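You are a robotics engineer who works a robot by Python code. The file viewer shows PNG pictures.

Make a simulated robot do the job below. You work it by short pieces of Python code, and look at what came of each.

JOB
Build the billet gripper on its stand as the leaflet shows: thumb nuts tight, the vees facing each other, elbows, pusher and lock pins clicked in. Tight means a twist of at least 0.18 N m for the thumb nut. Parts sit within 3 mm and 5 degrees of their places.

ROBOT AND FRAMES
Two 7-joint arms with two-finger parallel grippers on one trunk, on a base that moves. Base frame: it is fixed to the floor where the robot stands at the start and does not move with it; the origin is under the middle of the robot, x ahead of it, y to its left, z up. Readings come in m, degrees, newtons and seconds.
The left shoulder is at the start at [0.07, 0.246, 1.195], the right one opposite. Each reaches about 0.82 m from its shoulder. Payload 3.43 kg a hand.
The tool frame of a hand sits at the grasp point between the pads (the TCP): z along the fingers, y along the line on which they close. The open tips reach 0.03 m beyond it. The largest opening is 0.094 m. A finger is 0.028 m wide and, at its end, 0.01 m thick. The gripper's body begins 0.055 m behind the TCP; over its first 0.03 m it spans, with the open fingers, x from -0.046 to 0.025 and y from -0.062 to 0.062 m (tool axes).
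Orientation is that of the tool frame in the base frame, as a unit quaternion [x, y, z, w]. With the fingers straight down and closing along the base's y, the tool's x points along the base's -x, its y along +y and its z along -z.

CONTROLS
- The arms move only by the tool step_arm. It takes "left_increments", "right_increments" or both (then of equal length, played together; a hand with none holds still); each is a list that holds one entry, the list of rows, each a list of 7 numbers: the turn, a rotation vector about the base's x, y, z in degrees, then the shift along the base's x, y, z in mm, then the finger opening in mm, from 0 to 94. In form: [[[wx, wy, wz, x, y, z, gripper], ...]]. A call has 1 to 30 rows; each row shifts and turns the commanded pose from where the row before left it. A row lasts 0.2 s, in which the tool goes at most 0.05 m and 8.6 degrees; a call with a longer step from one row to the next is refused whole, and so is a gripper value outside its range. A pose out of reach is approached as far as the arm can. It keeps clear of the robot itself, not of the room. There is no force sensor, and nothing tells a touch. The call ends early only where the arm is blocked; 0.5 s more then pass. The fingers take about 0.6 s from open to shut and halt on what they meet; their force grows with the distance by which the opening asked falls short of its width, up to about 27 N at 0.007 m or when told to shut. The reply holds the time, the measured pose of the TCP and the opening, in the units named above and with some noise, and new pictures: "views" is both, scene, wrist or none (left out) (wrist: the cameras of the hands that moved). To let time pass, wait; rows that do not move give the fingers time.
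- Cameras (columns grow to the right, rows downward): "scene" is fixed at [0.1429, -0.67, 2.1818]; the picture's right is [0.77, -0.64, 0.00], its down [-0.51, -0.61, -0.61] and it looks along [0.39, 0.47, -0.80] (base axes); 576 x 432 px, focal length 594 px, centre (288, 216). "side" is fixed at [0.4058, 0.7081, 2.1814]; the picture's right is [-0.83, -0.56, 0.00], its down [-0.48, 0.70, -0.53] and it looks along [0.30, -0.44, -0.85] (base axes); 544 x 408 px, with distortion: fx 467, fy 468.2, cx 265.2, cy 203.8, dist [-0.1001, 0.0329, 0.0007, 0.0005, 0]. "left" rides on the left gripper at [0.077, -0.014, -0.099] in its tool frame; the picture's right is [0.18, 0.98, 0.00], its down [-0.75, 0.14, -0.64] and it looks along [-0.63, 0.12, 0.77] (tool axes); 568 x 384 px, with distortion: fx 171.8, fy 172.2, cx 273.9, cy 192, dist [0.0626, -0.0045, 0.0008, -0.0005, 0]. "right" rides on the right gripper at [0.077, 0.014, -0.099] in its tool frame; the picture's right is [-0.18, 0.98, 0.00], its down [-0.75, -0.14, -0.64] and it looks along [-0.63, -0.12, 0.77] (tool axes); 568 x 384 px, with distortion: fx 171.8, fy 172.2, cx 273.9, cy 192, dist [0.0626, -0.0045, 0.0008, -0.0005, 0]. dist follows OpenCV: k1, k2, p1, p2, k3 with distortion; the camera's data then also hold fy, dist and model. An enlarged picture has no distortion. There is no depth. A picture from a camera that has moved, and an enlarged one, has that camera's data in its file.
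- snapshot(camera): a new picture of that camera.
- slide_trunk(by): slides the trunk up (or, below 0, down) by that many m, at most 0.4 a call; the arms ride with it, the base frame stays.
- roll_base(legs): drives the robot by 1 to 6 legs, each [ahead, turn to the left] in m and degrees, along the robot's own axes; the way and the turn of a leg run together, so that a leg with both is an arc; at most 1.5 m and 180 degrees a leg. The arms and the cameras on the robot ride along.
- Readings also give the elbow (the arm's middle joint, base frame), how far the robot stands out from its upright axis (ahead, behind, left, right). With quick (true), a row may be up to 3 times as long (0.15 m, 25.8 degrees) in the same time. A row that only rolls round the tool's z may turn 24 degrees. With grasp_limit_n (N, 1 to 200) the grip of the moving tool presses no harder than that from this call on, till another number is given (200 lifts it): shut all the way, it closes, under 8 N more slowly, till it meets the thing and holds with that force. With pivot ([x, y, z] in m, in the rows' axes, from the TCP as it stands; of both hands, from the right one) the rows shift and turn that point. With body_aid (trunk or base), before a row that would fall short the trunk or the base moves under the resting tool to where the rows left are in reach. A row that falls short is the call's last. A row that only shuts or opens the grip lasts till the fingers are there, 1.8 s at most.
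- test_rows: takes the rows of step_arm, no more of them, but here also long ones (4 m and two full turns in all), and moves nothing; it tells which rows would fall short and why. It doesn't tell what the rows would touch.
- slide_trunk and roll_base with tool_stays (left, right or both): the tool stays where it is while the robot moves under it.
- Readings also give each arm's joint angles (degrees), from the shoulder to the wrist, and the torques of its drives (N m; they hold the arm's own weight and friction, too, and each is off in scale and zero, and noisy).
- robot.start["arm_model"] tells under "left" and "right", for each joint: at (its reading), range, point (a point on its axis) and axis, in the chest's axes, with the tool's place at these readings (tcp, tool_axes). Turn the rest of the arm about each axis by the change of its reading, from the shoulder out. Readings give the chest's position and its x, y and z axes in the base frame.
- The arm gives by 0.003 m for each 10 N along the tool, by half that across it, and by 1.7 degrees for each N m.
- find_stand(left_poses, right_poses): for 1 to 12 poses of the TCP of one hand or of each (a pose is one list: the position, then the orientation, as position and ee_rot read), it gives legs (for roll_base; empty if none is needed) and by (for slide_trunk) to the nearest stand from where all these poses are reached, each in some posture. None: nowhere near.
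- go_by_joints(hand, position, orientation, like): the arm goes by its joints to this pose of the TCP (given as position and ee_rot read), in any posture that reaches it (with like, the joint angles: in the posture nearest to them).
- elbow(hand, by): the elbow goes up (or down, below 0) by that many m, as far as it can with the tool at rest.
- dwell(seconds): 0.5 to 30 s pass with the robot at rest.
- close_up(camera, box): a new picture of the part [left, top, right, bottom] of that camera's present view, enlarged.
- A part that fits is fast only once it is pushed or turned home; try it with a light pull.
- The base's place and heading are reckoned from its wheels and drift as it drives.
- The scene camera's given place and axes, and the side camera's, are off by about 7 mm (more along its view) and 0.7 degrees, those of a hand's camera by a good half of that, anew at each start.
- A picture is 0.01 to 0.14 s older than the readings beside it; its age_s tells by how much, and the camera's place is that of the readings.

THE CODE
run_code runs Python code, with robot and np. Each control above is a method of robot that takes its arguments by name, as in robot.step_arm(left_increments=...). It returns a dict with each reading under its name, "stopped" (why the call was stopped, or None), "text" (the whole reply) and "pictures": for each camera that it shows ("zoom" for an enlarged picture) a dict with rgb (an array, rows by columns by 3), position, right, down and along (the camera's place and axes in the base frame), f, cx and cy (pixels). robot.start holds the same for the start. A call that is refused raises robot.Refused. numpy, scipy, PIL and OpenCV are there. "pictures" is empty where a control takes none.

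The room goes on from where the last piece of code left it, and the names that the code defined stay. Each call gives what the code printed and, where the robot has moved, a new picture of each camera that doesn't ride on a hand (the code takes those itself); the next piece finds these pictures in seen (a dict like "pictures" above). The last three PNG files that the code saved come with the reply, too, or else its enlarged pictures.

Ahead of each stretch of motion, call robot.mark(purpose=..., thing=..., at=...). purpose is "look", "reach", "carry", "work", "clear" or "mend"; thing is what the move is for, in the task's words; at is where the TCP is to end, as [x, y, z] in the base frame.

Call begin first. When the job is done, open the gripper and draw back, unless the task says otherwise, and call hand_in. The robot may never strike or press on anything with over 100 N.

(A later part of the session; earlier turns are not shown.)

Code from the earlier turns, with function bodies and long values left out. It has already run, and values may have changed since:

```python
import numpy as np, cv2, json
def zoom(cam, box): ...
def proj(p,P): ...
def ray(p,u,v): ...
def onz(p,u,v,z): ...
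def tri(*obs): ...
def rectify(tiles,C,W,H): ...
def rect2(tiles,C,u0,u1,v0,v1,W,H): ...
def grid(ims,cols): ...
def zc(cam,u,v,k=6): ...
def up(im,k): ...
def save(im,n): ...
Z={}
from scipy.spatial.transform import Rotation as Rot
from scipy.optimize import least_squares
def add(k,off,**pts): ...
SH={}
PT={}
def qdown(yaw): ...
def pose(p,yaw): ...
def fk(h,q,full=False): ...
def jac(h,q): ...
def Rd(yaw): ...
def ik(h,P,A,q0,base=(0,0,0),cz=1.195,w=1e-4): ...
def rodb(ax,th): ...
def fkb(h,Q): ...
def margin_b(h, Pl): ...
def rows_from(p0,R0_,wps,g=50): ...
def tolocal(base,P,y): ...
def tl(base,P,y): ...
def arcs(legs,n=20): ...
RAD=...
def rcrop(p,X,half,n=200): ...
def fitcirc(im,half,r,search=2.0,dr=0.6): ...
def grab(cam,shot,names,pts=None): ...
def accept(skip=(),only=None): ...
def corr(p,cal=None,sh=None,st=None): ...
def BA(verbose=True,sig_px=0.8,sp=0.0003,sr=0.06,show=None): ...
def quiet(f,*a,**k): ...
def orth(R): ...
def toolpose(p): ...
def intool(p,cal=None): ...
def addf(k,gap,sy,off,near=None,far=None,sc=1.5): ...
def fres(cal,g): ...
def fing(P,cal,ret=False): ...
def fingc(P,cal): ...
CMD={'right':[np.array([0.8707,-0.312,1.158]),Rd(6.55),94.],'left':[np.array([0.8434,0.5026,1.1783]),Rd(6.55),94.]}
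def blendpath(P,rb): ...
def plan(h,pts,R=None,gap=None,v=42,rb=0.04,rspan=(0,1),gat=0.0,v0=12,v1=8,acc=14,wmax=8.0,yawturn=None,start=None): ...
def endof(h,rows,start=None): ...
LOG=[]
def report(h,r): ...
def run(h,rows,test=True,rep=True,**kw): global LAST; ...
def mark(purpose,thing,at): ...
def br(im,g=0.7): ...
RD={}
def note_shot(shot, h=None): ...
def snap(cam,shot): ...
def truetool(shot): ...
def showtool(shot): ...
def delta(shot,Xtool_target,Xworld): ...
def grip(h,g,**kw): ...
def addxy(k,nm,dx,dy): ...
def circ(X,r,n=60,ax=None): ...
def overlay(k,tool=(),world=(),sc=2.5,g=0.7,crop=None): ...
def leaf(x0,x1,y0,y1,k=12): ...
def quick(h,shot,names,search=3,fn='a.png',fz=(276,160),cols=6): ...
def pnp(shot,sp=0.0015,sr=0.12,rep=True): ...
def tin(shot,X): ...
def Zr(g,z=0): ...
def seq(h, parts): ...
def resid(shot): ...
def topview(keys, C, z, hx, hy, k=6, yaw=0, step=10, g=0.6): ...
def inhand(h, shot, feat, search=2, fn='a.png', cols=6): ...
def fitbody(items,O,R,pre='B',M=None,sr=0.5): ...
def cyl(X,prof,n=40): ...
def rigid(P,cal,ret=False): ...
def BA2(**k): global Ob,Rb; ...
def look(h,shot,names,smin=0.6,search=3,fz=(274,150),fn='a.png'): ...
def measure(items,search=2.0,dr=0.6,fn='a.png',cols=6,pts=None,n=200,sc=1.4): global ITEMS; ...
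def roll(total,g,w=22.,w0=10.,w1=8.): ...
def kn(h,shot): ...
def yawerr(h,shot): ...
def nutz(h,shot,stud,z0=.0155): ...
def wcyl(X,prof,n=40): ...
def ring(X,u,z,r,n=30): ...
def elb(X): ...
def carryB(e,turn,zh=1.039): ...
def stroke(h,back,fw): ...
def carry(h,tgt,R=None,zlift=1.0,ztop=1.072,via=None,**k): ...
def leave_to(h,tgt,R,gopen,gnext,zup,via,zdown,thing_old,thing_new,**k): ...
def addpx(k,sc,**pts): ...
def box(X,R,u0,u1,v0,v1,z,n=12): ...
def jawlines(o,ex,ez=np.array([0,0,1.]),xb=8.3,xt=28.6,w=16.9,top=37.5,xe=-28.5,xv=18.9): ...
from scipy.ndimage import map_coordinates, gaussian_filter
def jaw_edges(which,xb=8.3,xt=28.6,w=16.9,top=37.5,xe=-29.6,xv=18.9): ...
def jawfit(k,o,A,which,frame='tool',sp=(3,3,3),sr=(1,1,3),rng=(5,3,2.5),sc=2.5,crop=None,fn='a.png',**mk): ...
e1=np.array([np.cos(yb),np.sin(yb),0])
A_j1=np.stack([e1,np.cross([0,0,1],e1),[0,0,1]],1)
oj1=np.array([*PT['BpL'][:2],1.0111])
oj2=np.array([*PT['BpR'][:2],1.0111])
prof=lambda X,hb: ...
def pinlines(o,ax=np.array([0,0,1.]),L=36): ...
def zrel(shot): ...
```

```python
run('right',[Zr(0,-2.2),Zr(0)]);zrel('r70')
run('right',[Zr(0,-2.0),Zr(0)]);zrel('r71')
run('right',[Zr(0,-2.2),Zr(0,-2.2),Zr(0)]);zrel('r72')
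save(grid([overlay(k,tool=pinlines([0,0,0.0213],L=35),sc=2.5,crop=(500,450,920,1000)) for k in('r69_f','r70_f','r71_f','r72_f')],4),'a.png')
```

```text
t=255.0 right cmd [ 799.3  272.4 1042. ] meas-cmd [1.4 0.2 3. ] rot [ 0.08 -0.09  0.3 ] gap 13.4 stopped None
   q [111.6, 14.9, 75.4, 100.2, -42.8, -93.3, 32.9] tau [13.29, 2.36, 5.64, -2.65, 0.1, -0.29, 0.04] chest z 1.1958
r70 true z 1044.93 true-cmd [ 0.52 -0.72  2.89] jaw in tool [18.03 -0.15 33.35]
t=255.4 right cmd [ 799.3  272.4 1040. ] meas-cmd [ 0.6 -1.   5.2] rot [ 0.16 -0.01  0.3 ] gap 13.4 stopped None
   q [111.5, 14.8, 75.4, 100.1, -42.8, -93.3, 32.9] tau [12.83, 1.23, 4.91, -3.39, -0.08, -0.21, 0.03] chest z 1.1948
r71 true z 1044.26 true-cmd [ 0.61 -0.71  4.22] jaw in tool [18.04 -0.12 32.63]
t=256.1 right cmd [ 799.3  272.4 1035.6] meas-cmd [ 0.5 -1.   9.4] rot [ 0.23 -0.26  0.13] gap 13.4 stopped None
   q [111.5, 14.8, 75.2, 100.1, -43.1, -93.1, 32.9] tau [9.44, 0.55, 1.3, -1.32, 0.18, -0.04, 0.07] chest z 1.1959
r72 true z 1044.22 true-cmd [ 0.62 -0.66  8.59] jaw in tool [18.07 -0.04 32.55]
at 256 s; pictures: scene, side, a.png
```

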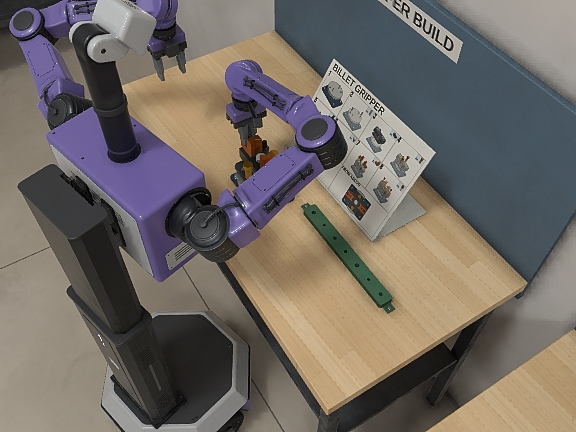

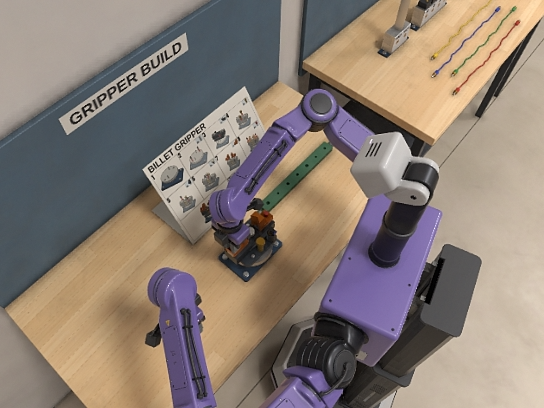

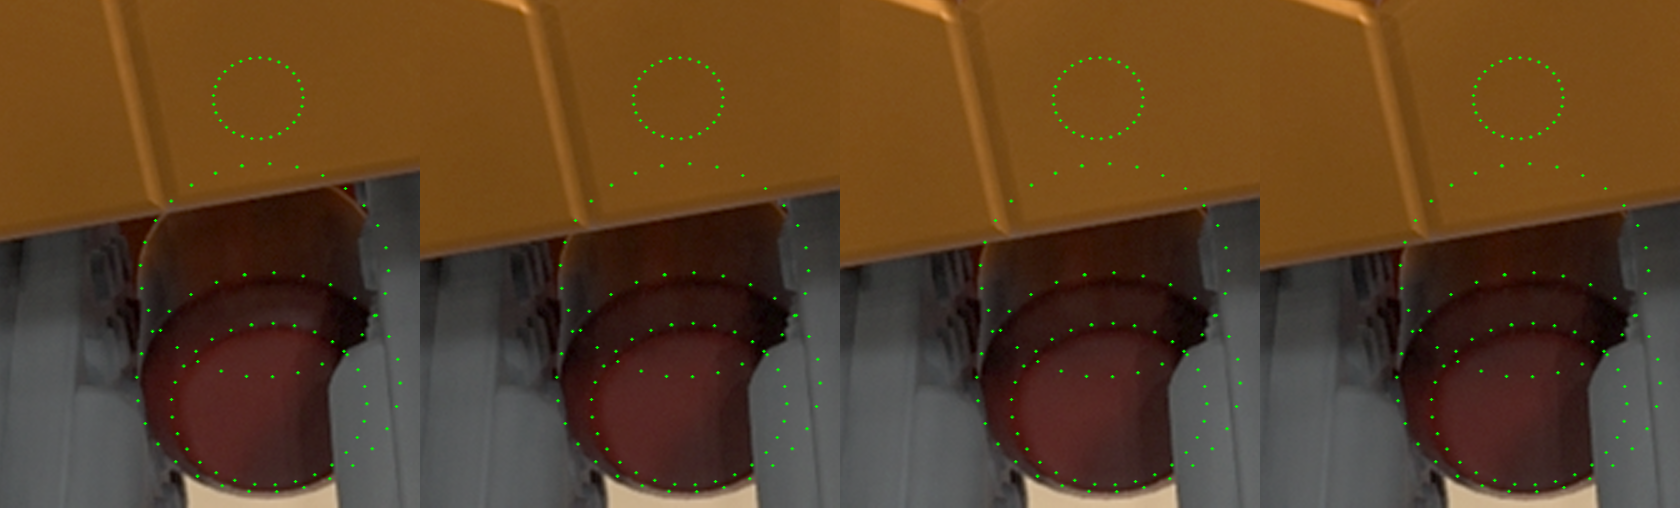

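```python
mark('work','second lock pin',[0.7993,0.2725,1.044])
run('right',[Zr(0,5.5),Zr(0,4),Zr(0,1.9),Zr(0,0.9),Zr(0)]);zrel('r73')
save(grid([overlay(k,tool=pinlines([0,0,0.0213],L=35),sc=2.5,crop=(500,450,920,1000)) for k in('r72_f','r73_f')],4),'a.png')
```

```text
t=257.3 right cmd [ 799.3  272.4 1047.9] meas-cmd [ 1.  -0.8 -2.9] rot [-0.15  0.17  0.3 ] gap 13.4 stopped None
   q [110.8, 14.8, 76.0, 100.0, -42.8, -94.3, 33.4] tau [20.22, 3.11, 11.17, -5.52, -0.16, -0.35, 0.13] chest z 1.1961
r73 true z 1044.77 true-cmd [ 0.84 -0.62 -3.17] jaw in tool [18.07  0.14 32.62]
at 257 s; pictures: scene, side, a.png
```

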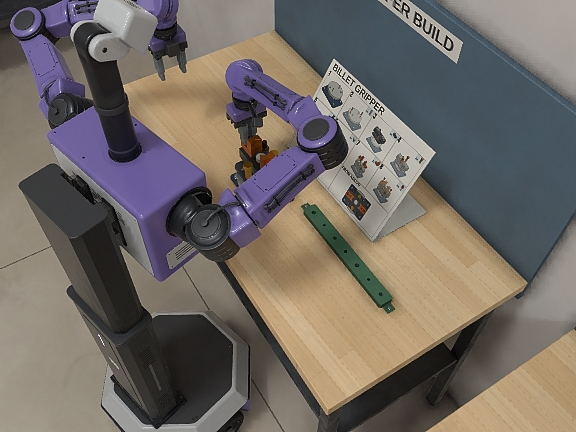

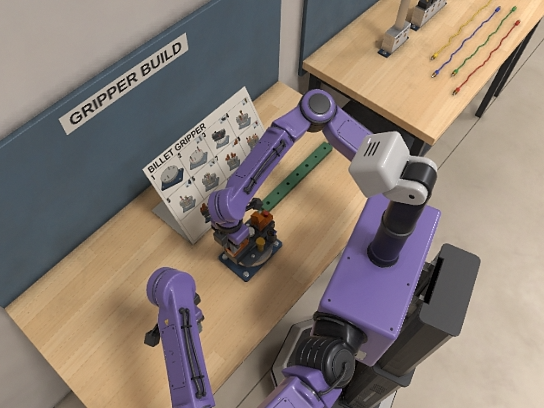

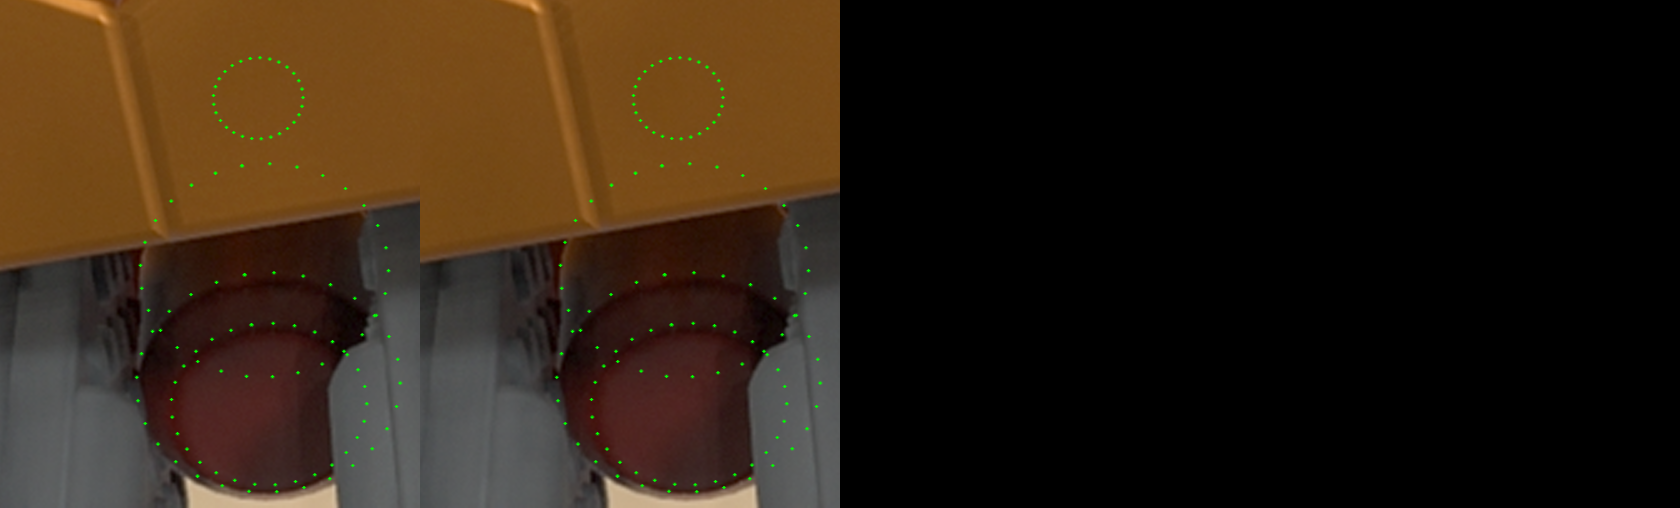

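```python
def patch(k,X,half,n=160,sh=None):
    p=Z[k];q=corr(p,sh=sh);g=np.linspace(-half,half,n)*1e-3
    P=np.stack([X[0]+g[None,:]+0*g[:,None],X[1]+g[:,None]+0*g[None,:],np.full((n,n),X[2])],-1).reshape(-1,3)
    uv=proj(q,P);H,W=p['rgb'].shape[:2]
    if uv.min()<1 or uv[:,0].max()>W-2 or uv[:,1].max()>H-2:return None
    im=p['rgb'].astype(np.float32).mean(2)
    return map_coordinates(im,[uv[:,1],uv[:,0]],order=1).reshape(n,n).astype(np.float32)
def gm(a):
    a=gaussian_filter(np.log(a+8),2.0);gy,gx=np.gradient(a);return np.hypot(gx,gy).astype(np.float32)
def relpose(s0,s1,feats,iters=3):
    sh=SH[s1].copy()
    for it in range(iters):
        ob=[]
        for suf,X,half,rm in feats:
            a=patch(s0+suf,X,half);b=patch(s1+suf,X,half,sh=sh)
            if a is None or b is None:continue
            n=a.shape[0];g=np.linspace(-half,half,n);r=np.hypot(g[None],g[:,None]);m=((r>rm[0])&(r<rm[1])).astype(np.uint8)
            Wm=np.eye(2,3,dtype=np.float32)
            try:cc,Wm=cv2.findTransformECC(gm(a),gm(b),Wm,cv2.MOTION_TRANSLATION,(3,60,1e-6),m,1)
            except Exception as e:continue
            d=Wm[:,2]*2*half/(n-1)*1e-3
            ob.append((suf,X,proj(corr(Z[s1+suf],sh=sh),X+np.array([d[0],d[1],0])),cc))
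        def f(s):return np.concatenate([proj(corr(Z[s1+suf],sh=s),X)-uv for suf,X,uv,cc in ob])
        r=least_squares(f,sh,x_scale=1e-3,loss='soft_l1',f_scale=.3);sh=r.x
    old=SH[s1].copy();SH[s1]=sh;P1,A1=truetool(s1);SH[s1]=old;P0,A0=truetool(s0)
    sd=np.sqrt(np.diag(np.linalg.inv(r.jac.T@r.jac)))*np.sqrt(np.mean(f(sh)**2))
    hp=np.array([0,0,0.025])
    print(s0,s1,'n',len(ob),'rms',round(np.sqrt(np.mean(f(sh)**2)),2),'pin head moved',np.round((P1+A1@hp-P0-A0@hp)*1e3,2),'rot',np.round(Rot.from_matrix(A1@A0.T).as_rotvec(degrees=True),2),'sd',np.round(sd[:3]*1e3,2))
ey1=np.cross([0,0,1.],e1)
JP=lambda x,y,z=37.5:oj1+(e1*x+ey1*y+np.array([0,0,z]))*1e-3
F=[('_nutA',PT['nutA'],14,(8,13)),('_nutB',PT['nutB'],14,(8,13)),('_pushT',PT['pushT'],16,(11,15)),('_elbF',PT['elbF'],9,(3.5,8))]
F+=[('_f',JP(x,y),2.5,(-1,2.4)) for x,y in((8.3,16.9),(8.3,-16.9),(8.3,0),(18.9,0),(28.6,16.9),(28.6,-16.9))]
F+=[('_elbF',JP(x,y),2.5,(-1,2.4)) for x,y in((8.3,16.9),(18.9,0),(28.6,16.9))]
for a,b in(('r72','r73'),('r72','r71'),('r72','r70'),('r72','r69'),('r66','r67'),('r66','r65'),('r66','r72')):relpose(a,b,F)
```

```text
r72 r73 n 10 rms 1.47 pin head moved [0.21 0.06 0.01] rot [-0.3   0.53  0.12] sd [0.47 0.52 0.51]
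r72 r71 n 10 rms 0.27 pin head moved [-0.13 -0.01  0.2 ] rot [-0.03  0.29  0.05] sd [0.09 0.1  0.1 ]
r72 r70 n 10 rms 0.47 pin head moved [-0.13  0.03  0.84] rot [0.03 0.25 0.02] sd [0.15 0.17 0.14]
r72 r69 n 10 rms 1.17 pin head moved [-0.27  0.08  2.27] rot [-0.05  0.26  0.03] sd [0.4  0.43 0.43]
r66 r67 n 9 rms 1.44 pin head moved [ 0.08 -0.01  1.98] rot [-0.14  0.32  0.11] sd [0.48 0.53 0.69]
r66 r65 n 9 rms 0.18 pin head moved [-0.07 -0.1   0.14] rot [-0.01  0.14  0.03] sd [0.06 0.06 0.07]
r66 r72 n 9 rms 1.0 pin head moved [-0.16 -0.76 -0.01] rot [ 0.14  0.01 -0.06] sd [0.32 0.36 0.36]
at 257 s; pictures: none, as the robot has not moved
```

```python
def shifts(s0,s1,feats,sh):
    ob=[]
    for suf,X,half,rm in feats:
        a=patch(s0+suf,X,half);b=patch(s1+suf,X,half,sh=sh)
        if a is None or b is None:continue
        n=a.shape[0];g=np.linspace(-half,half,n);r=np.hypot(g[None],g[:,None]);m=((r>rm[0])&(r<rm[1])).astype(np.uint8)
        Wm=np.eye(2,3,dtype=np.float32)
        try:cc,Wm=cv2.findTransformECC(gm(a),gm(b),Wm,cv2.MOTION_TRANSLATION,(3,60,1e-6),m,1)
        except Exception as e:continue
        d=Wm[:,2]*2*half/(n-1)*1e-3
        ob.append((suf,X,proj(corr(Z[s1+suf],sh=sh),X+np.array([d[0],d[1],0])),cc,d*1e3))
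    return ob
def relpose2(s0,s1,Fb,Fj):
    sh=SH[s1].copy()
    for it in range(3):
        ob=shifts(s0,s1,Fb,sh)
        def f(s):return np.concatenate([proj(corr(Z[s1+o[0]],sh=s),o[1])-o[2] for o in ob]+[(s[3:]-SH[s0][3:])/np.radians(0.12)*0.2])
        r=least_squares(f,sh,x_scale=1e-3);sh=r.x
    old=SH[s1].copy();SH[s1]=sh;P1,A1=truetool(s1);SH[s1]=old;P0,A0=truetool(s0);hp=np.array([0,0,0.025])
    print(s0,s1,'res',np.round(f(sh),2),'head moved',np.round((P1+A1@hp-P0-A0@hp)*1e3,2),'rot',np.round(Rot.from_matrix(A1@A0.T).as_rotvec(degrees=True),2))
    print('   jaw shifts',[(o[0],np.round(o[4],2).tolist(),round(o[3],2)) for o in shifts(s0,s1,Fj,sh)])
for a,b in(('r72','r73'),('r72','r71'),('r72','r70'),('r72','r69'),('r66','r67'),('r66','r72')):relpose2(a,b,F[:4],F[4:])
save(grid([up(br(Z[k]['rgb'],0.6),1.5) for k in('r72_elbF','r73_elbF','r72_f','r73_f')],2),'a.png')
```

```text
r72 r73 res [-0. -0. -0. -0. -0.] head moved [-0.04 -0.15  0.55] rot [-0.38  0.51  0.14]
   jaw shifts [('_f', [-0.05999999865889549, 0.15000000596046448], 1.0), ('_f', [0.3400000035762787, 0.5400000214576721], 0.84), ('_f', [0.20000000298023224, 0.09000000357627869], 0.92), ('_f', [-0.1599999964237213, 0.07999999821186066], 0.99), ('_f', [-0.029999999329447746, 0.029999999329447746], 0.74), ('_f', [-0.27000001072883606, 0.029999999329447746], 0.98), ('_elbF', [-0.05999999865889549, 0.14000000059604645], 1.0), ('_elbF', [-0.15000000596046448, 0.07000000029802322], 0.99), ('_elbF', [-0.029999999329447746, 0.019999999552965164], 0.76)]
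r72 r71 res [-0.  0. -0. -0. -0.] head moved [-0.16 -0.02  0.1 ] rot [-0.1   0.2   0.09]
   jaw shifts [('_f', [-0.07999999821186066, 0.019999999552965164], 1.0), ('_f', [-0.0, 0.05000000074505806], 0.86), ('_f', [-0.029999999329447746, -0.029999999329447746], 0.97), ('_f', [-0.07000000029802322, -0.019999999552965164], 0.99), ('_f', [-0.03999999910593033, 0.03999999910593033], 0.93), ('_f', [-0.07000000029802322, -0.03999999910593033], 0.99), ('_elbF', [-0.07999999821186066, -0.0], 1.0), ('_elbF', [-0.07000000029802322, -0.019999999552965164], 0.99), ('_elbF', [-0.029999999329447746, 0.03999999910593033], 0.92)]
r72 r70 res [ 0. -0. -0.  0.  0.] head moved [-0.21 -0.01  0.77] rot [-0.07  0.16  0.1 ]
   jaw shifts [('_f', [-0.09000000357627869, -0.0], 1.0), ('_f', [-0.05000000074505806, 0.17000000178813934], 0.88), ('_f', [-0.12999999523162842, -0.029999999329447746], 0.94), ('_f', [-0.07999999821186066, -0.029999999329447746], 0.99), ('_f', [-0.03999999910593033, 0.029999999329447746], 0.86), ('_f', [-0.07000000029802322, -0.05000000074505806], 0.99), ('_elbF', [-0.09000000357627869, -0.009999999776482582], 1.0), ('_elbF', [-0.07000000029802322, -0.029999999329447746], 0.99), ('_elbF', [-0.03999999910593033, 0.029999999329447746], 0.86)]
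r72 r69 res [-0. -0. -0.  0. -0.] head moved [-0.37 -0.02  2.28] rot [0.03 0.19 0.14]
   jaw shifts [('_f', [-0.09000000357627869, -0.12999999523162842], 1.0), ('_f', [-0.07999999821186066, 0.4399999976158142], 0.72), ('_f', [-0.12999999523162842, -0.17000000178813934], 0.72), ('_f', [-0.05999999865889549, -0.17000000178813934], 0.99), ('_f', [-0.05000000074505806, -0.11999999731779099], 0.8), ('_f', [-0.029999999329447746, -0.20000000298023224], 0.99), ('_elbF', [-0.09000000357627869, -0.14000000059604645], 1.0), ('_elbF', [-0.07000000029802322, -0.1599999964237213], 0.99), ('_elbF', [-0.05999999865889549, -0.11999999731779099], 0.79)]
r66 r67 res [-0. -0. -0. -0. -0.] head moved [ 0.05 -0.02  1.91] rot [-0.21  0.31  0.17]
   jaw shifts [('_f', [-0.019999999552965164, 0.029999999329447746], 1.0), ('_f', [0.3499999940395355, 0.5699999928474426], 0.88), ('_f', [-0.10000000149011612, 0.0], 0.86), ('_f', [-0.009999999776482582, -0.0], 0.99), ('_f', [0.029999999329447746, 0.019999999552965164], 0.73), ('_elbF', [-0.029999999329447746, 0.019999999552965164], 1.0), ('_elbF', [-0.009999999776482582, -0.0], 0.99), ('_elbF', [0.029999999329447746, 0.019999999552965164], 0.71)]
r66 r72 res [0. 0. 0. 0. 0.] head moved [-0.18 -0.77  0.08] rot [ 0.04  0.08 -0.07]
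   jaw shifts [('_f', [0.05999999865889549, 0.10999999940395355], 1.0), ('_f', [-0.11999999731779099, -0.3400000035762787], 0.87), ('_f', [0.10999999940395355, 0.12999999523162842], 0.96), ('_f', [0.05000000074505806, 0.12999999523162842], 0.99), ('_f', [0.05000000074505806, 0.09000000357627869], 0.82), ('_elbF', [0.05999999865889549, 0.11999999731779099], 1.0), ('_elbF', [0.05000000074505806, 0.12999999523162842], 0.99), ('_elbF', [0.05000000074505806, 0.09000000357627869], 0.81)]
at 257 s; pictures: a.png
```

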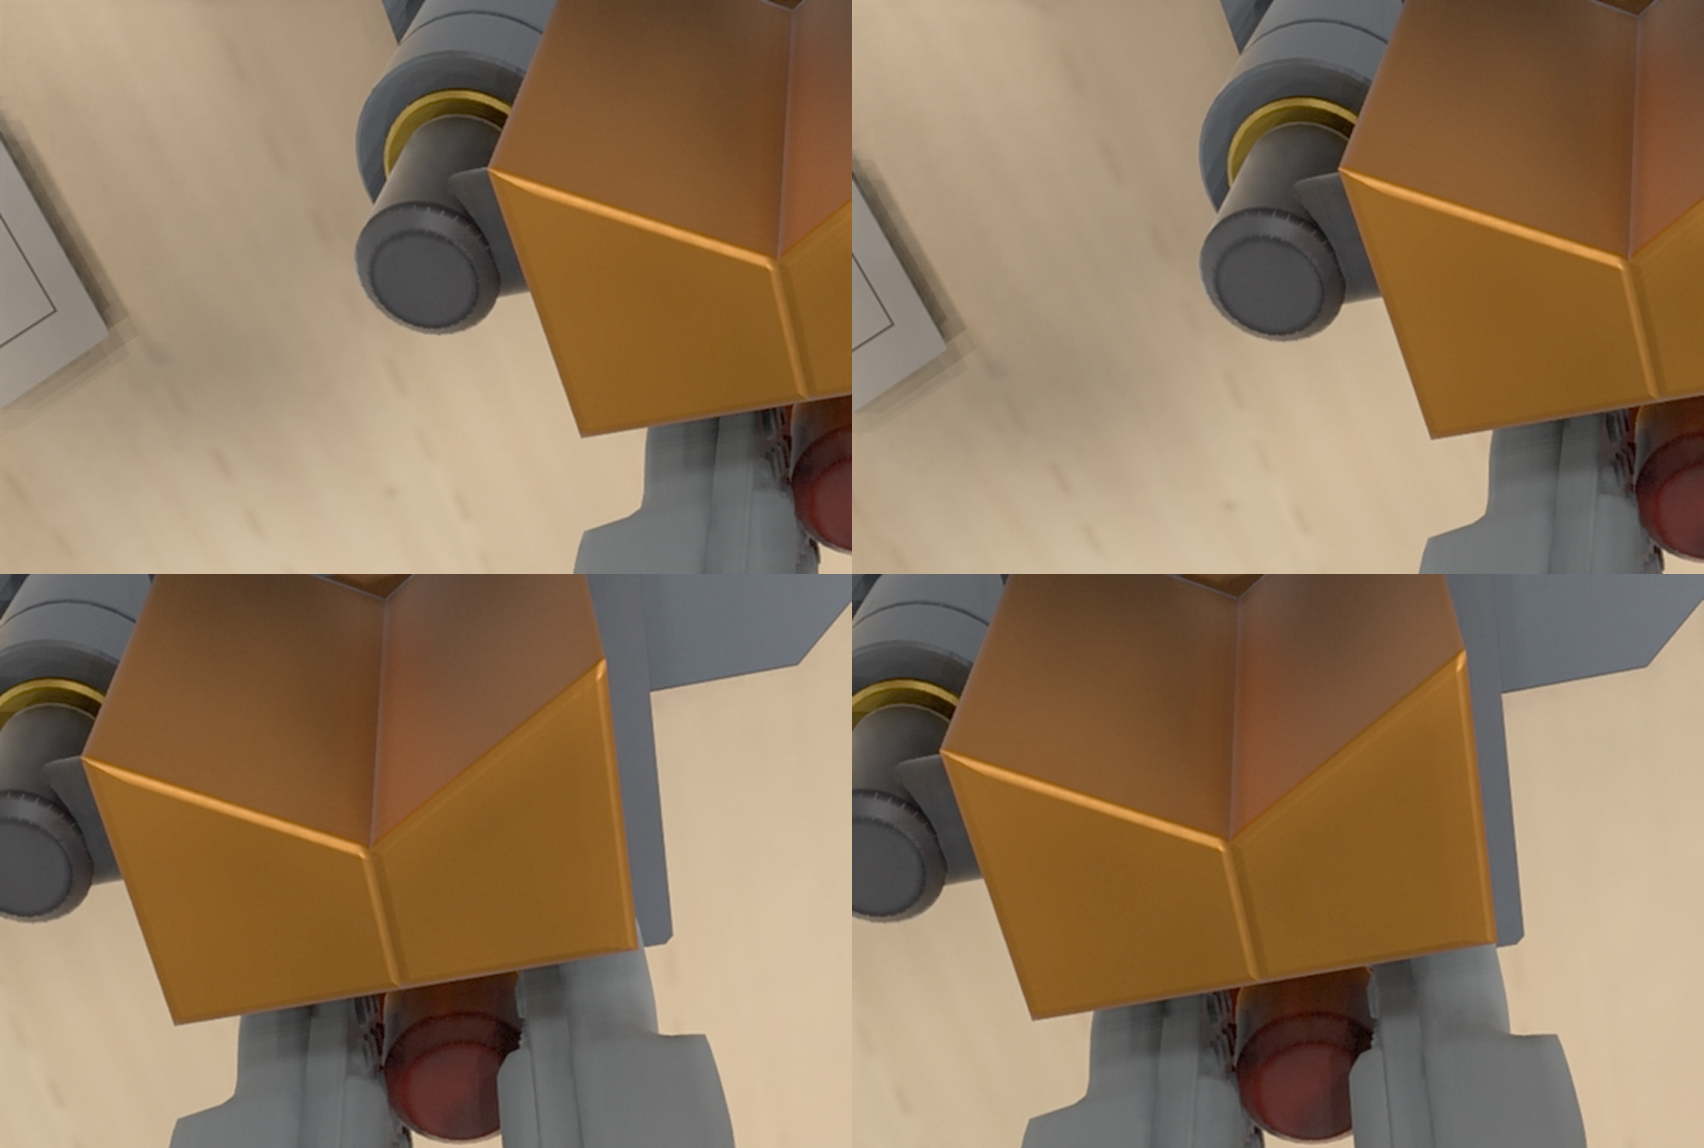

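```python
Fb=[]
for nm,r,zoff in(('nutA',12,0),('nutB',12,0)):
    for a in np.radians([0,60,120,180,240,300]):Fb.append(('_'+nm,PT[nm]+np.array([r*np.cos(a),r*np.sin(a),0])*1e-3,3.5,(-1,3.3)))
Fb+=[('_elbF',PT['elbF'],8,(3.5,6.3)),('_pushT',PT['pushT'],14.9,(11,14.8))]
Fj=[('_f',JP(x,y),2.5,(-1,2.4)) for x,y in((8.3,16.9),(18.9,0),(28.6,16.9),(28.6,-16.9))]
def relpose3(s0,s1,Fs):
    sh=SH[s1].copy()
    for it in range(3):
        ob=[o for o in shifts(s0,s1,Fs,sh) if o[3]>0.9]
        def f(s):return np.concatenate([proj(corr(Z[s1+o[0]],sh=s),o[1])-o[2] for o in ob])
        r=least_squares(f,sh,x_scale=1e-3,loss='soft_l1',f_scale=.2);sh=r.x
    old=SH[s1].copy();SH[s1]=sh;P1,A1=truetool(s1);SH[s1]=old;P0,A0=truetool(s0);hp=np.array([0,0,0.025])
    print(s0,s1,len(ob),set(o[0] for o in ob),'mad',round(float(np.median(np.abs(f(sh)))),2),'head moved',np.round((P1+A1@hp-P0-A0@hp)*1e3,2),'rot',np.round(Rot.from_matrix(A1@A0.T).as_rotvec(degrees=True),2))
for a,b in(('r72','r73'),('r72','r71'),('r72','r70'),('r72','r69'),('r66','r67'),('r66','r72')):
    relpose3(a,b,Fb+Fj);relpose3(a,b,Fb)
print('pin 1')
JP2=lambda x,y,z=0:oj2+(-e1*x-ey1*y+np.array([0,0,z]))*1e-3
F1=[('_elbN',PT['elbN'],8,(3.5,6.3))]+[('_'+n,PT[n],8.5,(4.5,8)) for n in('boltRN','boltRF')]+[('_scr1',PT['scr1'],6,(2,5.8))]+[('_f',JP2(-30,y,-18),3,(-1,2.9)) for y in(16,-16,12,-12)]
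for a,b in(('r59','r60'),('r59','r58'),('r59','r57')):relpose3(a,b,F1)
```

```text
r72 r73 13 {'_nutA', '_f', '_nutB', '_elbF'} mad 0.05 head moved [0.24 0.08 0.02] rot [-0.26  0.55  0.09]
r72 r73 10 {'_nutA', '_nutB', '_elbF'} mad 0.05 head moved [0.25 0.07 0.09] rot [-0.21  0.56  0.09]
r72 r71 15 {'_nutA', '_f', '_nutB', '_elbF'} mad 0.03 head moved [-0.1   0.01  0.15] rot [-0.03  0.28  0.04]
r72 r71 11 {'_nutA', '_nutB', '_elbF'} mad 0.03 head moved [-0.1   0.01  0.16] rot [-0.03  0.26  0.03]
r72 r70 14 {'_nutA', '_f', '_nutB', '_elbF'} mad 0.06 head moved [-0.15  0.01  0.81] rot [-0.04  0.25  0.05]
r72 r70 11 {'_nutA', '_nutB', '_elbF'} mad 0.03 head moved [-0.17 -0.    0.85] rot [0.01 0.21 0.05]
r72 r69 14 {'_nutA', '_f', '_nutB', '_elbF'} mad 0.06 head moved [-0.31  0.05  2.29] rot [-0.08  0.28  0.05]
r72 r69 11 {'_nutA', '_nutB', '_elbF'} mad 0.05 head moved [-0.32  0.03  2.35] rot [-0.01  0.25  0.05]
r66 r67 13 {'_nutA', '_f', '_nutB', '_elbF'} mad 0.06 head moved [0.13 0.03 1.94] rot [-0.1   0.34  0.06]
r66 r67 11 {'_nutA', '_nutB', '_elbF'} mad 0.05 head moved [0.13 0.01 2.01] rot [-0.04  0.34  0.07]
r66 r72 13 {'_nutA', '_f', '_nutB', '_elbF'} mad 0.07 head moved [-0.21 -0.8   0.1 ] rot [ 0.16  0.01 -0.03]
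r66 r72 11 {'_nutA', '_nutB', '_elbF'} mad 0.08 head moved [-0.19 -0.79  0.06] rot [ 0.12  0.08 -0.02]
pin 1
r59 r60 8 {'_f', '_elbN', '_boltRN', '_scr1', '_boltRF'} mad 0.05 head moved [ 0.11  0.01 -0.01] rot [ 0.01  0.46 -0.01]
r59 r58 8 {'_f', '_elbN', '_boltRN', '_scr1', '_boltRF'} mad 0.04 head moved [ 0.02 -0.    0.02] rot [-0.02  0.1   0.  ]
r59 r57 8 {'_f', '_elbN', '_boltRN', '_scr1', '_boltRF'} mad 0.04 head moved [0.07 0.08 2.72] rot [-0.2   0.18 -0.02]
at 257 s; pictures: none, as the robot has not moved
```

```python
print(PT['pushT']*1e3,PT['pinR']*1e3)
k='sd32';u,v=proj(corr(Z['sd31']),PT['pushT']);u=int(u*6);v=int(v*6)
a=overlay('sd31',world=cyl(PT['pushT'],[(14.1,0),(12.6,1.5)]),sc=6,crop=(u-250,v-250,u+250,v+300))
u,v=proj(corr(Z['sc27']),PT['pushT']);u=int(u*6);v=int(v*6)
b=overlay('sc27',world=cyl(PT['pushT'],[(14.1,0),(12.6,1.5)]),sc=6,crop=(u-250,v-250,u+250,v+300))
u,v=proj(corr(Z['sd31']),PT['pinR']);u=int(u*6);v=int(v*6)
c_=overlay('sd31',world=cyl(PT['pinR'],[(7.5,0),(5.5,2),(7.5,-12)],20),sc=6,crop=(u-250,v-250,u+250,v+300))
save(grid([a,b,c_],3),'a.png')
c=CMD['right'][0];st=[c+np.array([0,0,-0.003]),CMD['right'][1],26]
ptop=PT['pushT'][2]+0.0015
tg=np.array([PT['pushT'][0],PT['pushT'][1],ptop+0.030+0.006])
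rows=plan('right',[[c[0],c[1],1.108],[tg[0],tg[1],1.108],tg],None,0,v=30,v0=7,v1=5,acc=8,rb=[0.02,0.02],gat=0.25,start=st)
print(np.round(np.c_[np.cumsum(np.array(rows)[:,3:6],0)+st[0]*1e3,np.array(rows)[:,6]]))
print(robot.test_rows(right_increments=[[Zr(26,-3)]+rows+[Zr(0,-16)]])['text'])
```

```text
[ 790.5857  202.7023 1011.6875] [ 780.8623  133.3464 1023.1   ]
[[ 799.  272. 1051.   26.]
 [ 799.  272. 1064.   26.]
 [ 799.  272. 1084.   26.]
 [ 798.  262. 1106.    0.]
 [ 795.  237. 1108.    0.]
 [ 792.  211. 1106.    0.]
 [ 791.  203. 1083.    0.]
 [ 791.  203. 1065.    0.]
 [ 791.  203. 1054.    0.]
 [ 791.  203. 1049.    0.]]
every row is in reach
at 257 s; pictures: scene, side, a.png
```

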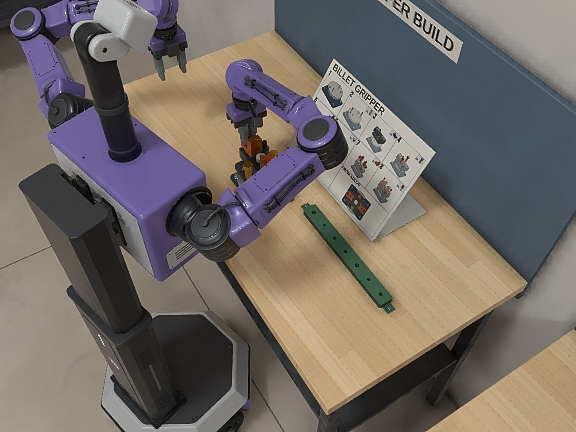

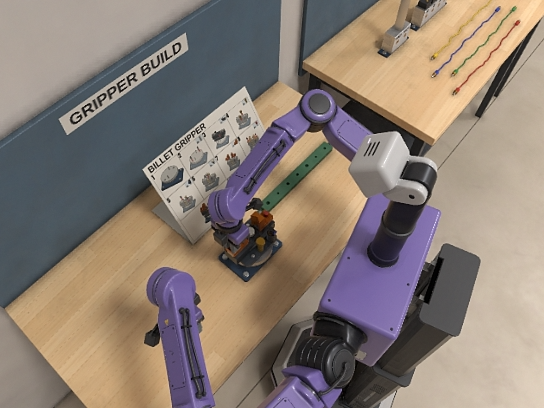

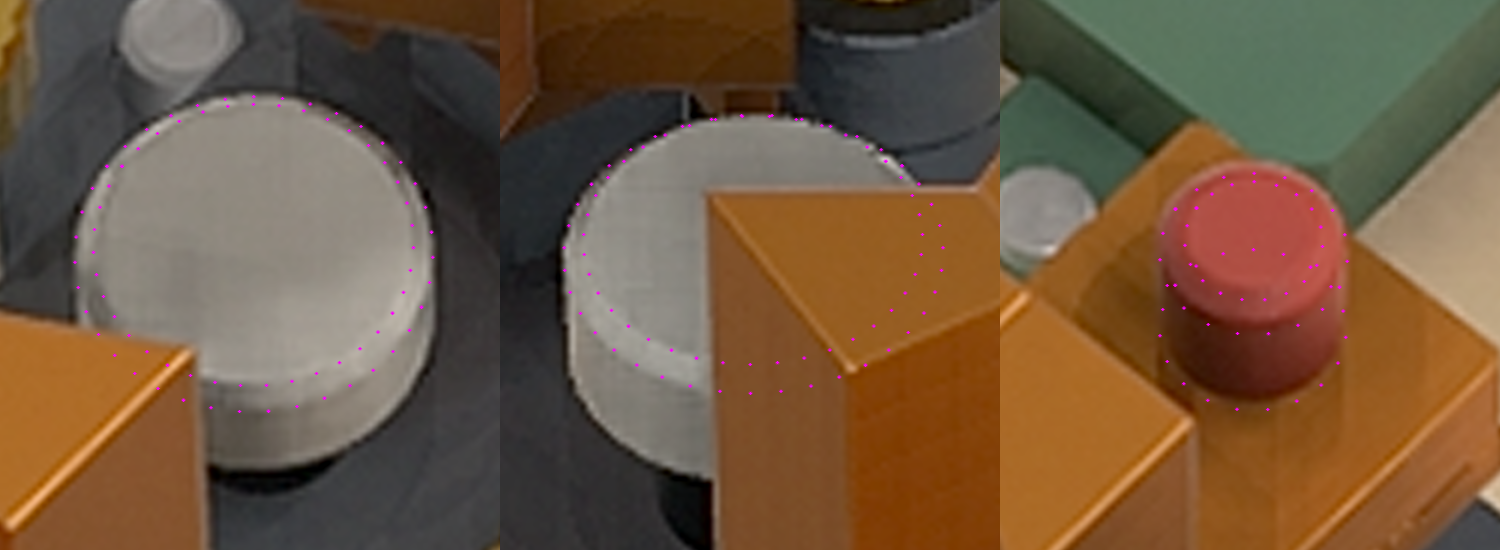

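```python
ims=[]
for k in('sd31','sd32'):
    u,v=proj(corr(Z[k]),PT['pinR']);u=int(u*8);v=int(v*8)
    ims.append(overlay(k,world=cyl(PT['pinR'],[(7.5,0),(5.5,2),(7.5,-12)],24)+jawlines(oj2,-e1,xe=-30),sc=8,crop=(u-420,max(v-250,0),u+420,v+550)))
save(grid(ims,2),'a.png')
```

```text
at 257 s; pictures: a.png
```

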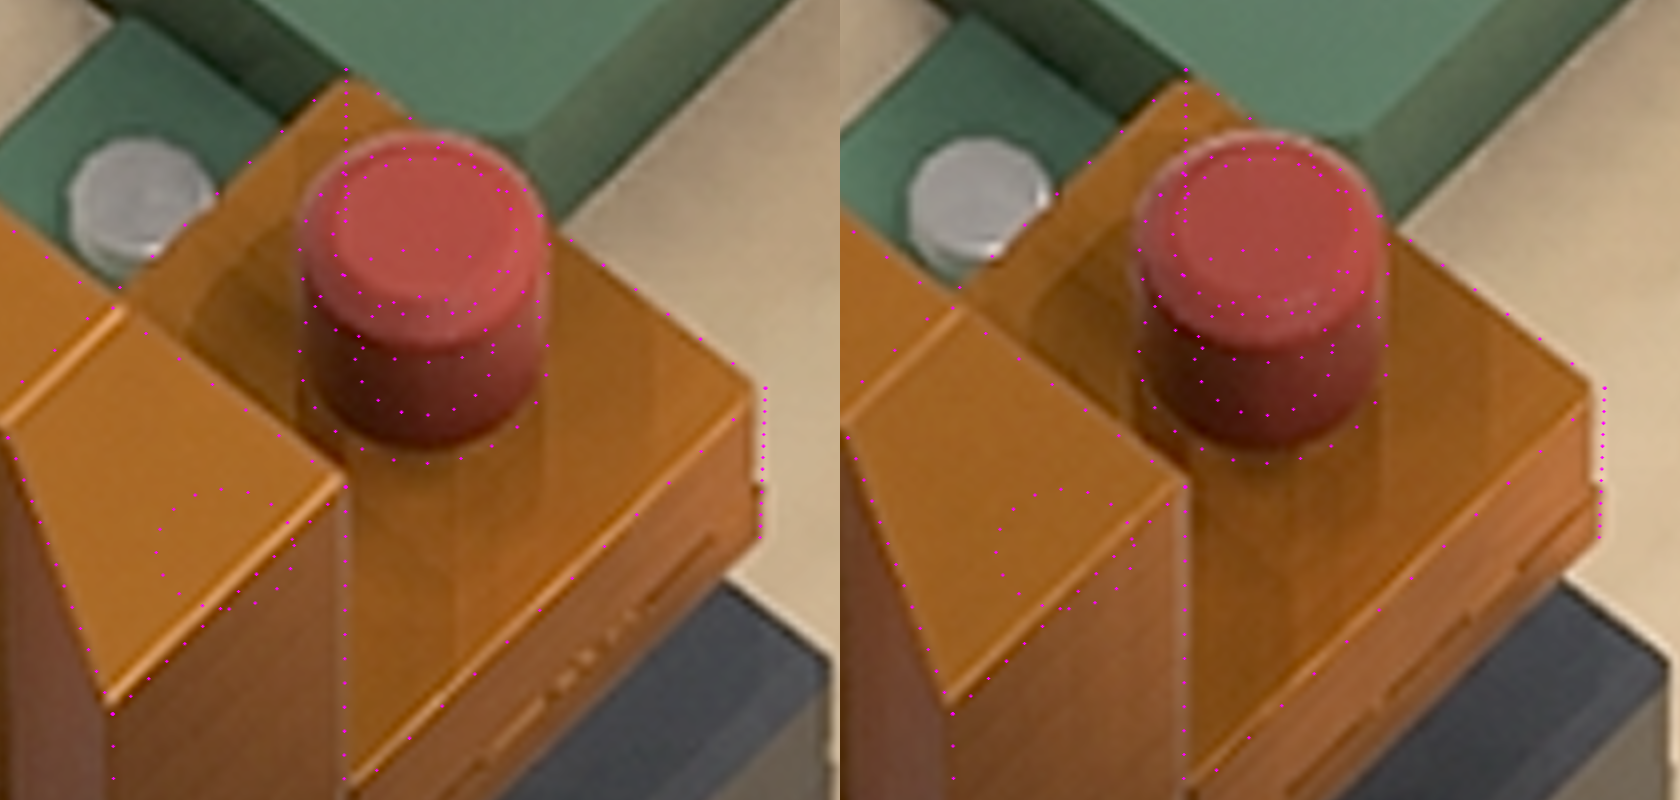

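```python
mark('clear','second lock pin',[c[0],c[1],1.10]);run('right',[Zr(26,-3),Zr(26)],test=False,rep=False)
mark('reach','pusher',tg);run('right',rows)
RAD['pinR']=7.5;RAD['pinL']=7.5
look('right','r74',['nutA','nutB','elbN','elbF','boltRN','boltRF','pinR'],fn='b.png',fz=(274,150),smin=0.55)
print(tin('r74',PT['pushT']+np.array([0,0,0.0015])))
z=zc('side',250,238);z['cam']='side';z['shot']='sd33';Z['sd33']=z
save(grid([up(br(Z['r74_f']['rgb'],0.7),1.6),overlay('sd33',world=cyl(PT['pinL'],[(7.5,0),(7.5,-12)],16),sc=1.5)],2),'a.png')
```

```text
t=260.5 right cmd [ 790.6  202.7 1049.2] meas-cmd [ 2.3 -1.5 -1.2] rot [-0.15  0.17  0.3 ] gap 0.0 stopped None
   q [112.9, 28.6, 74.8, 112.8, -44.0, -94.8, 32.7] tau [15.58, 0.85, 8.4, -3.81, -0.01, 0.05, 0.08] chest z 1.1945
used ['nutA', 'nutB', 'elbN', 'elbF', 'boltRN', 'pinR']
res [-1.1  2.1  1.2  3.4  0.2 -2.1 -0.2 -1.1 -0.9  1.7  0.5 -3. ] sd [0.35 0.44 0.36]
r74 true [ 792.23  201.91 1047.87] true-cmd [ 1.65 -0.8  -1.32] true-read [-0.67  0.71 -0.13] rot-cmd [ 0.27 -0.08  0.27]
[-0.402   1.7661 34.6834]
at 261 s; pictures: scene, side, b.png, a.png
```

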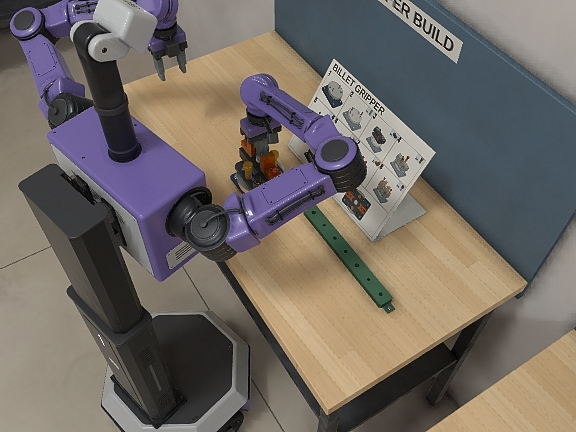

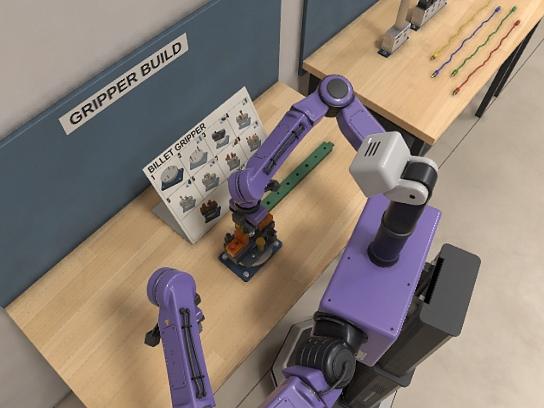

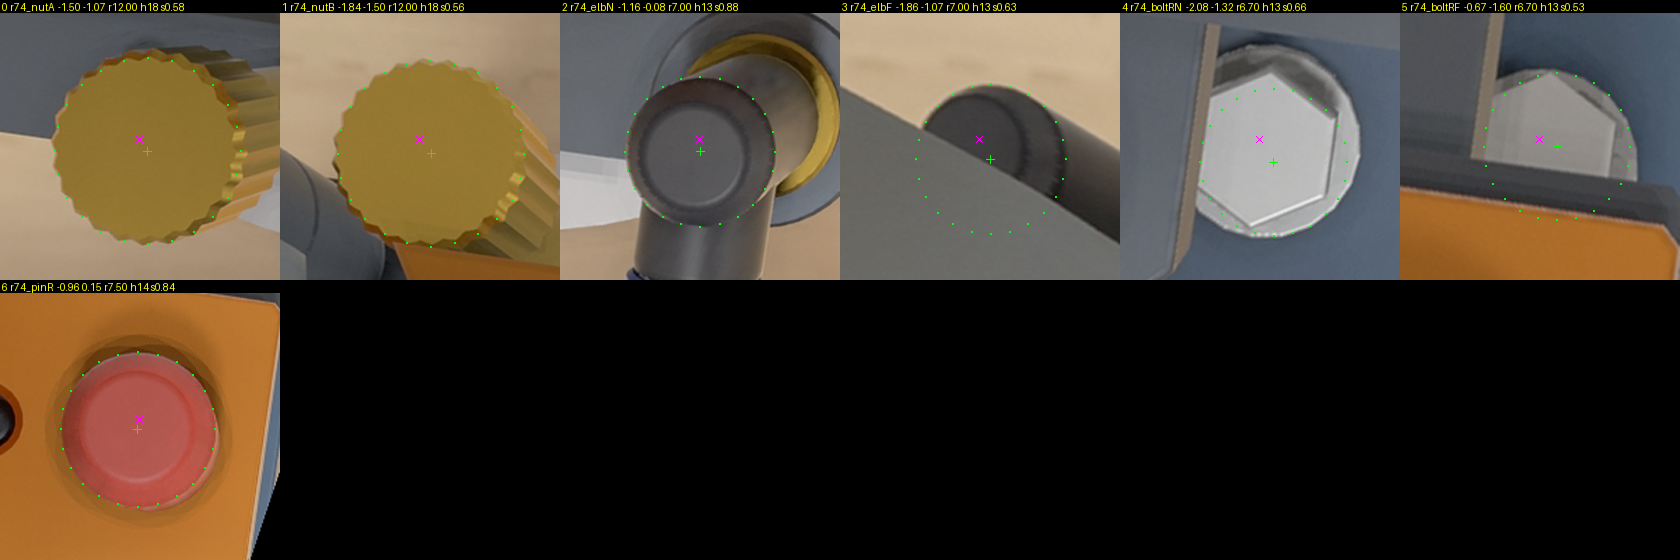

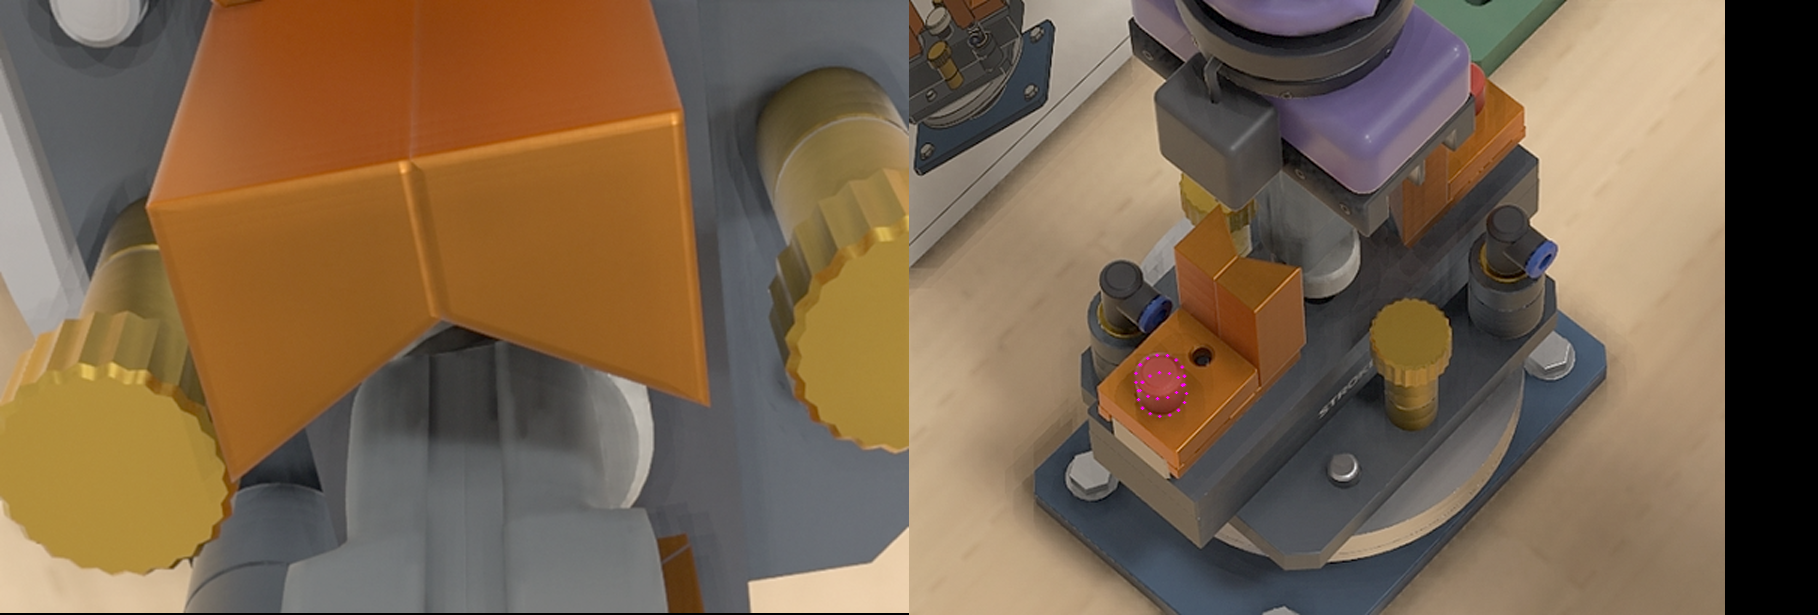

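```python
mark('work','pusher',[0.7906,0.2027,1.0432])
run('right',[[0,0,0,-1.2,0.4,-4,0],Zr(0,-3.7),Zr(0,-3.7),Zr(0,-3.4),Zr(0)])
look('right','r75',['nutA','nutB','elbN','pinR'],fn=None,fz=(274,150),smin=0.5)
print(tin('r75',PT['pushT']+np.array([0,0,0.0015])))
c=CMD['right'][0]
tg=np.array([PT['pinR'][0]-0.0004,PT['pinR'][1]+0.0005,1.0251+0.030+0.006])
rows=plan('right',[[c[0],c[1],1.108],[tg[0],tg[1],1.108],tg],None,0,v=30,v0=9,v1=5,acc=8,rb=[0.02,0.02])
print(np.round(np.c_[np.cumsum(np.array(rows)[:,3:6],0)+c*1e3,np.array(rows)[:,6]]))
print(robot.test_rows(right_increments=[rows+[Zr(0,-16)]])['text'])
save(up(br(Z['r75_f']['rgb'],0.7),1.6),'a.png')
```

```text
t=261.7 right cmd [ 789.4  203.1 1034.4] meas-cmd [ 2.3 -1.2  9.9] rot [ 0.14 -0.33  0.13] gap 0.0 stopped None
   q [112.7, 28.6, 74.3, 113.3, -45.4, -93.8, 32.7] tau [7.13, -2.56, 0.68, -0.39, 0.79, 0.51, 0.06] chest z 1.1954
used ['nutA', 'nutB', 'elbN', 'pinR']
res [-3.1  1.5  2.1  1.8 -1.1 -1.   1.4 -2.4] sd [0.35 0.35 0.5 ]
r75 true [ 791.22  201.17 1044.63] true-cmd [ 1.83 -1.93 10.25] true-read [-0.48 -0.73  0.33] rot-cmd [ 0.02 -0.5   0.27]
[-1.3861  1.1002 31.4411]
[[ 789.  203. 1043.    0.]
 [ 789.  203. 1060.    0.]
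 [ 789.  203. 1084.    0.]
 [ 788.  190. 1107.    0.]
 [ 784.  161. 1108.    0.]
 [ 781.  136. 1099.    0.]
 [ 780.  134. 1079.    0.]
 [ 780.  134. 1066.    0.]
 [ 780.  134. 1061.    0.]]
every row is in reach
at 262 s; pictures: scene, side, a.png
```

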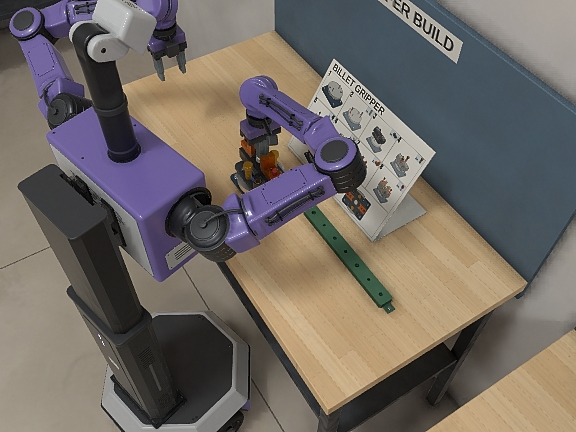

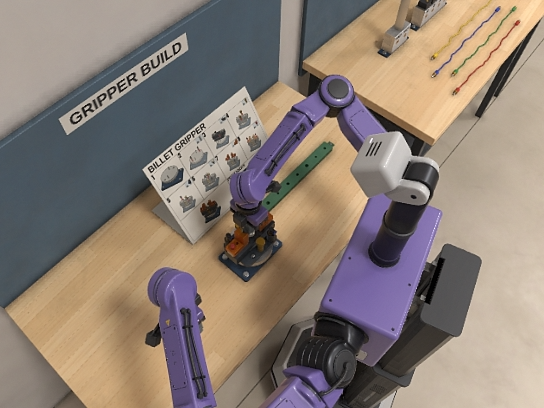

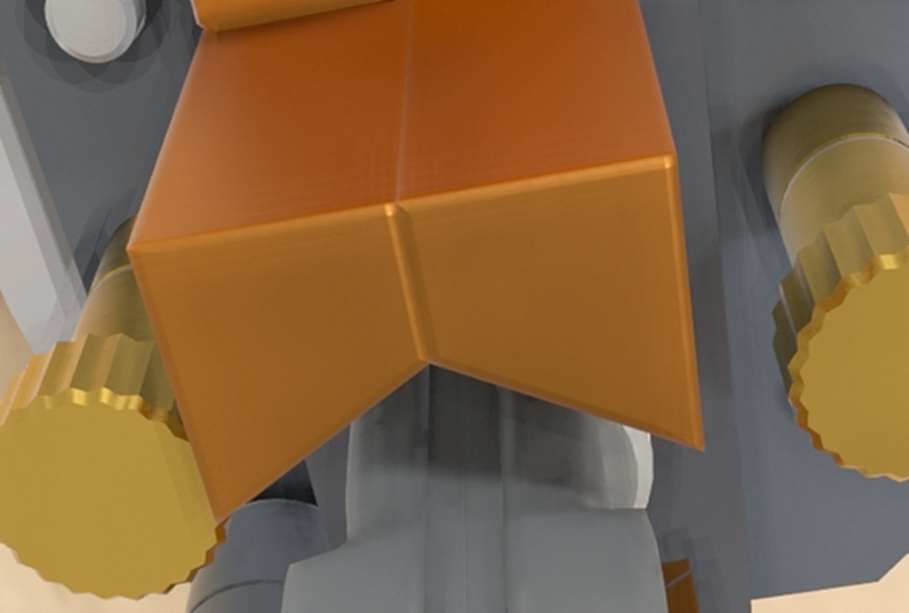

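```python
mark('reach','right lock pin',tg);run('right',rows)
look('right','r76',['elbN','boltRN','boltRF','scr1'],fn=None,fz=(274,160),smin=0.5)
print(tin('r76',PT['pinR']+np.array([0,0,0.002])))
z=zc('scene',268,158);z['cam']='scene';z['shot']='sc34';Z['sc34']=z
u,v=proj(corr(z),PT['pinR']);u=int(u*6);v=int(v*6)
save(grid([overlay('r76_f',world=cyl(PT['pinR'],[(7.5,0),(7.5,-12)],30)+jawlines(oj2,-e1,xe=-30),sc=2.5,crop=(400,100,1150,850)),overlay('sc34',world=cyl(PT['pinR'],[(7.5,-12)],30)+jawlines(oj2,-e1,xe=-30)[-4:-2],sc=6,crop=(u-400,v-300,u+400,v+450))],2),'a.png')
```

```text
t=264.0 right cmd [ 780.5  133.8 1061.1] meas-cmd [ 0.7 -0.3 -1.5] rot [-0.08  0.09  0.3 ] gap 0.0 stopped None
   q [115.6, 43.2, 74.3, 123.5, -43.0, -98.6, 31.0] tau [13.97, 0.38, 8.34, -3.53, -0.03, -0.03, 0.11] chest z 1.1957
used ['elbN', 'boltRN', 'boltRF', 'scr1']
res [ 0.1  0.4 -0.7 -0.   0.1 -0.5  0.5  0. ] sd [0.42 0.55 0.43]
r76 true [ 781.12  132.71 1059.86] true-cmd [ 0.66 -1.14 -1.24] true-read [-0.08 -0.79  0.26] rot-cmd [-0.06  0.22  0.39]
[-0.6534  0.2138 34.7608]
at 264 s; pictures: scene, side, a.png
```

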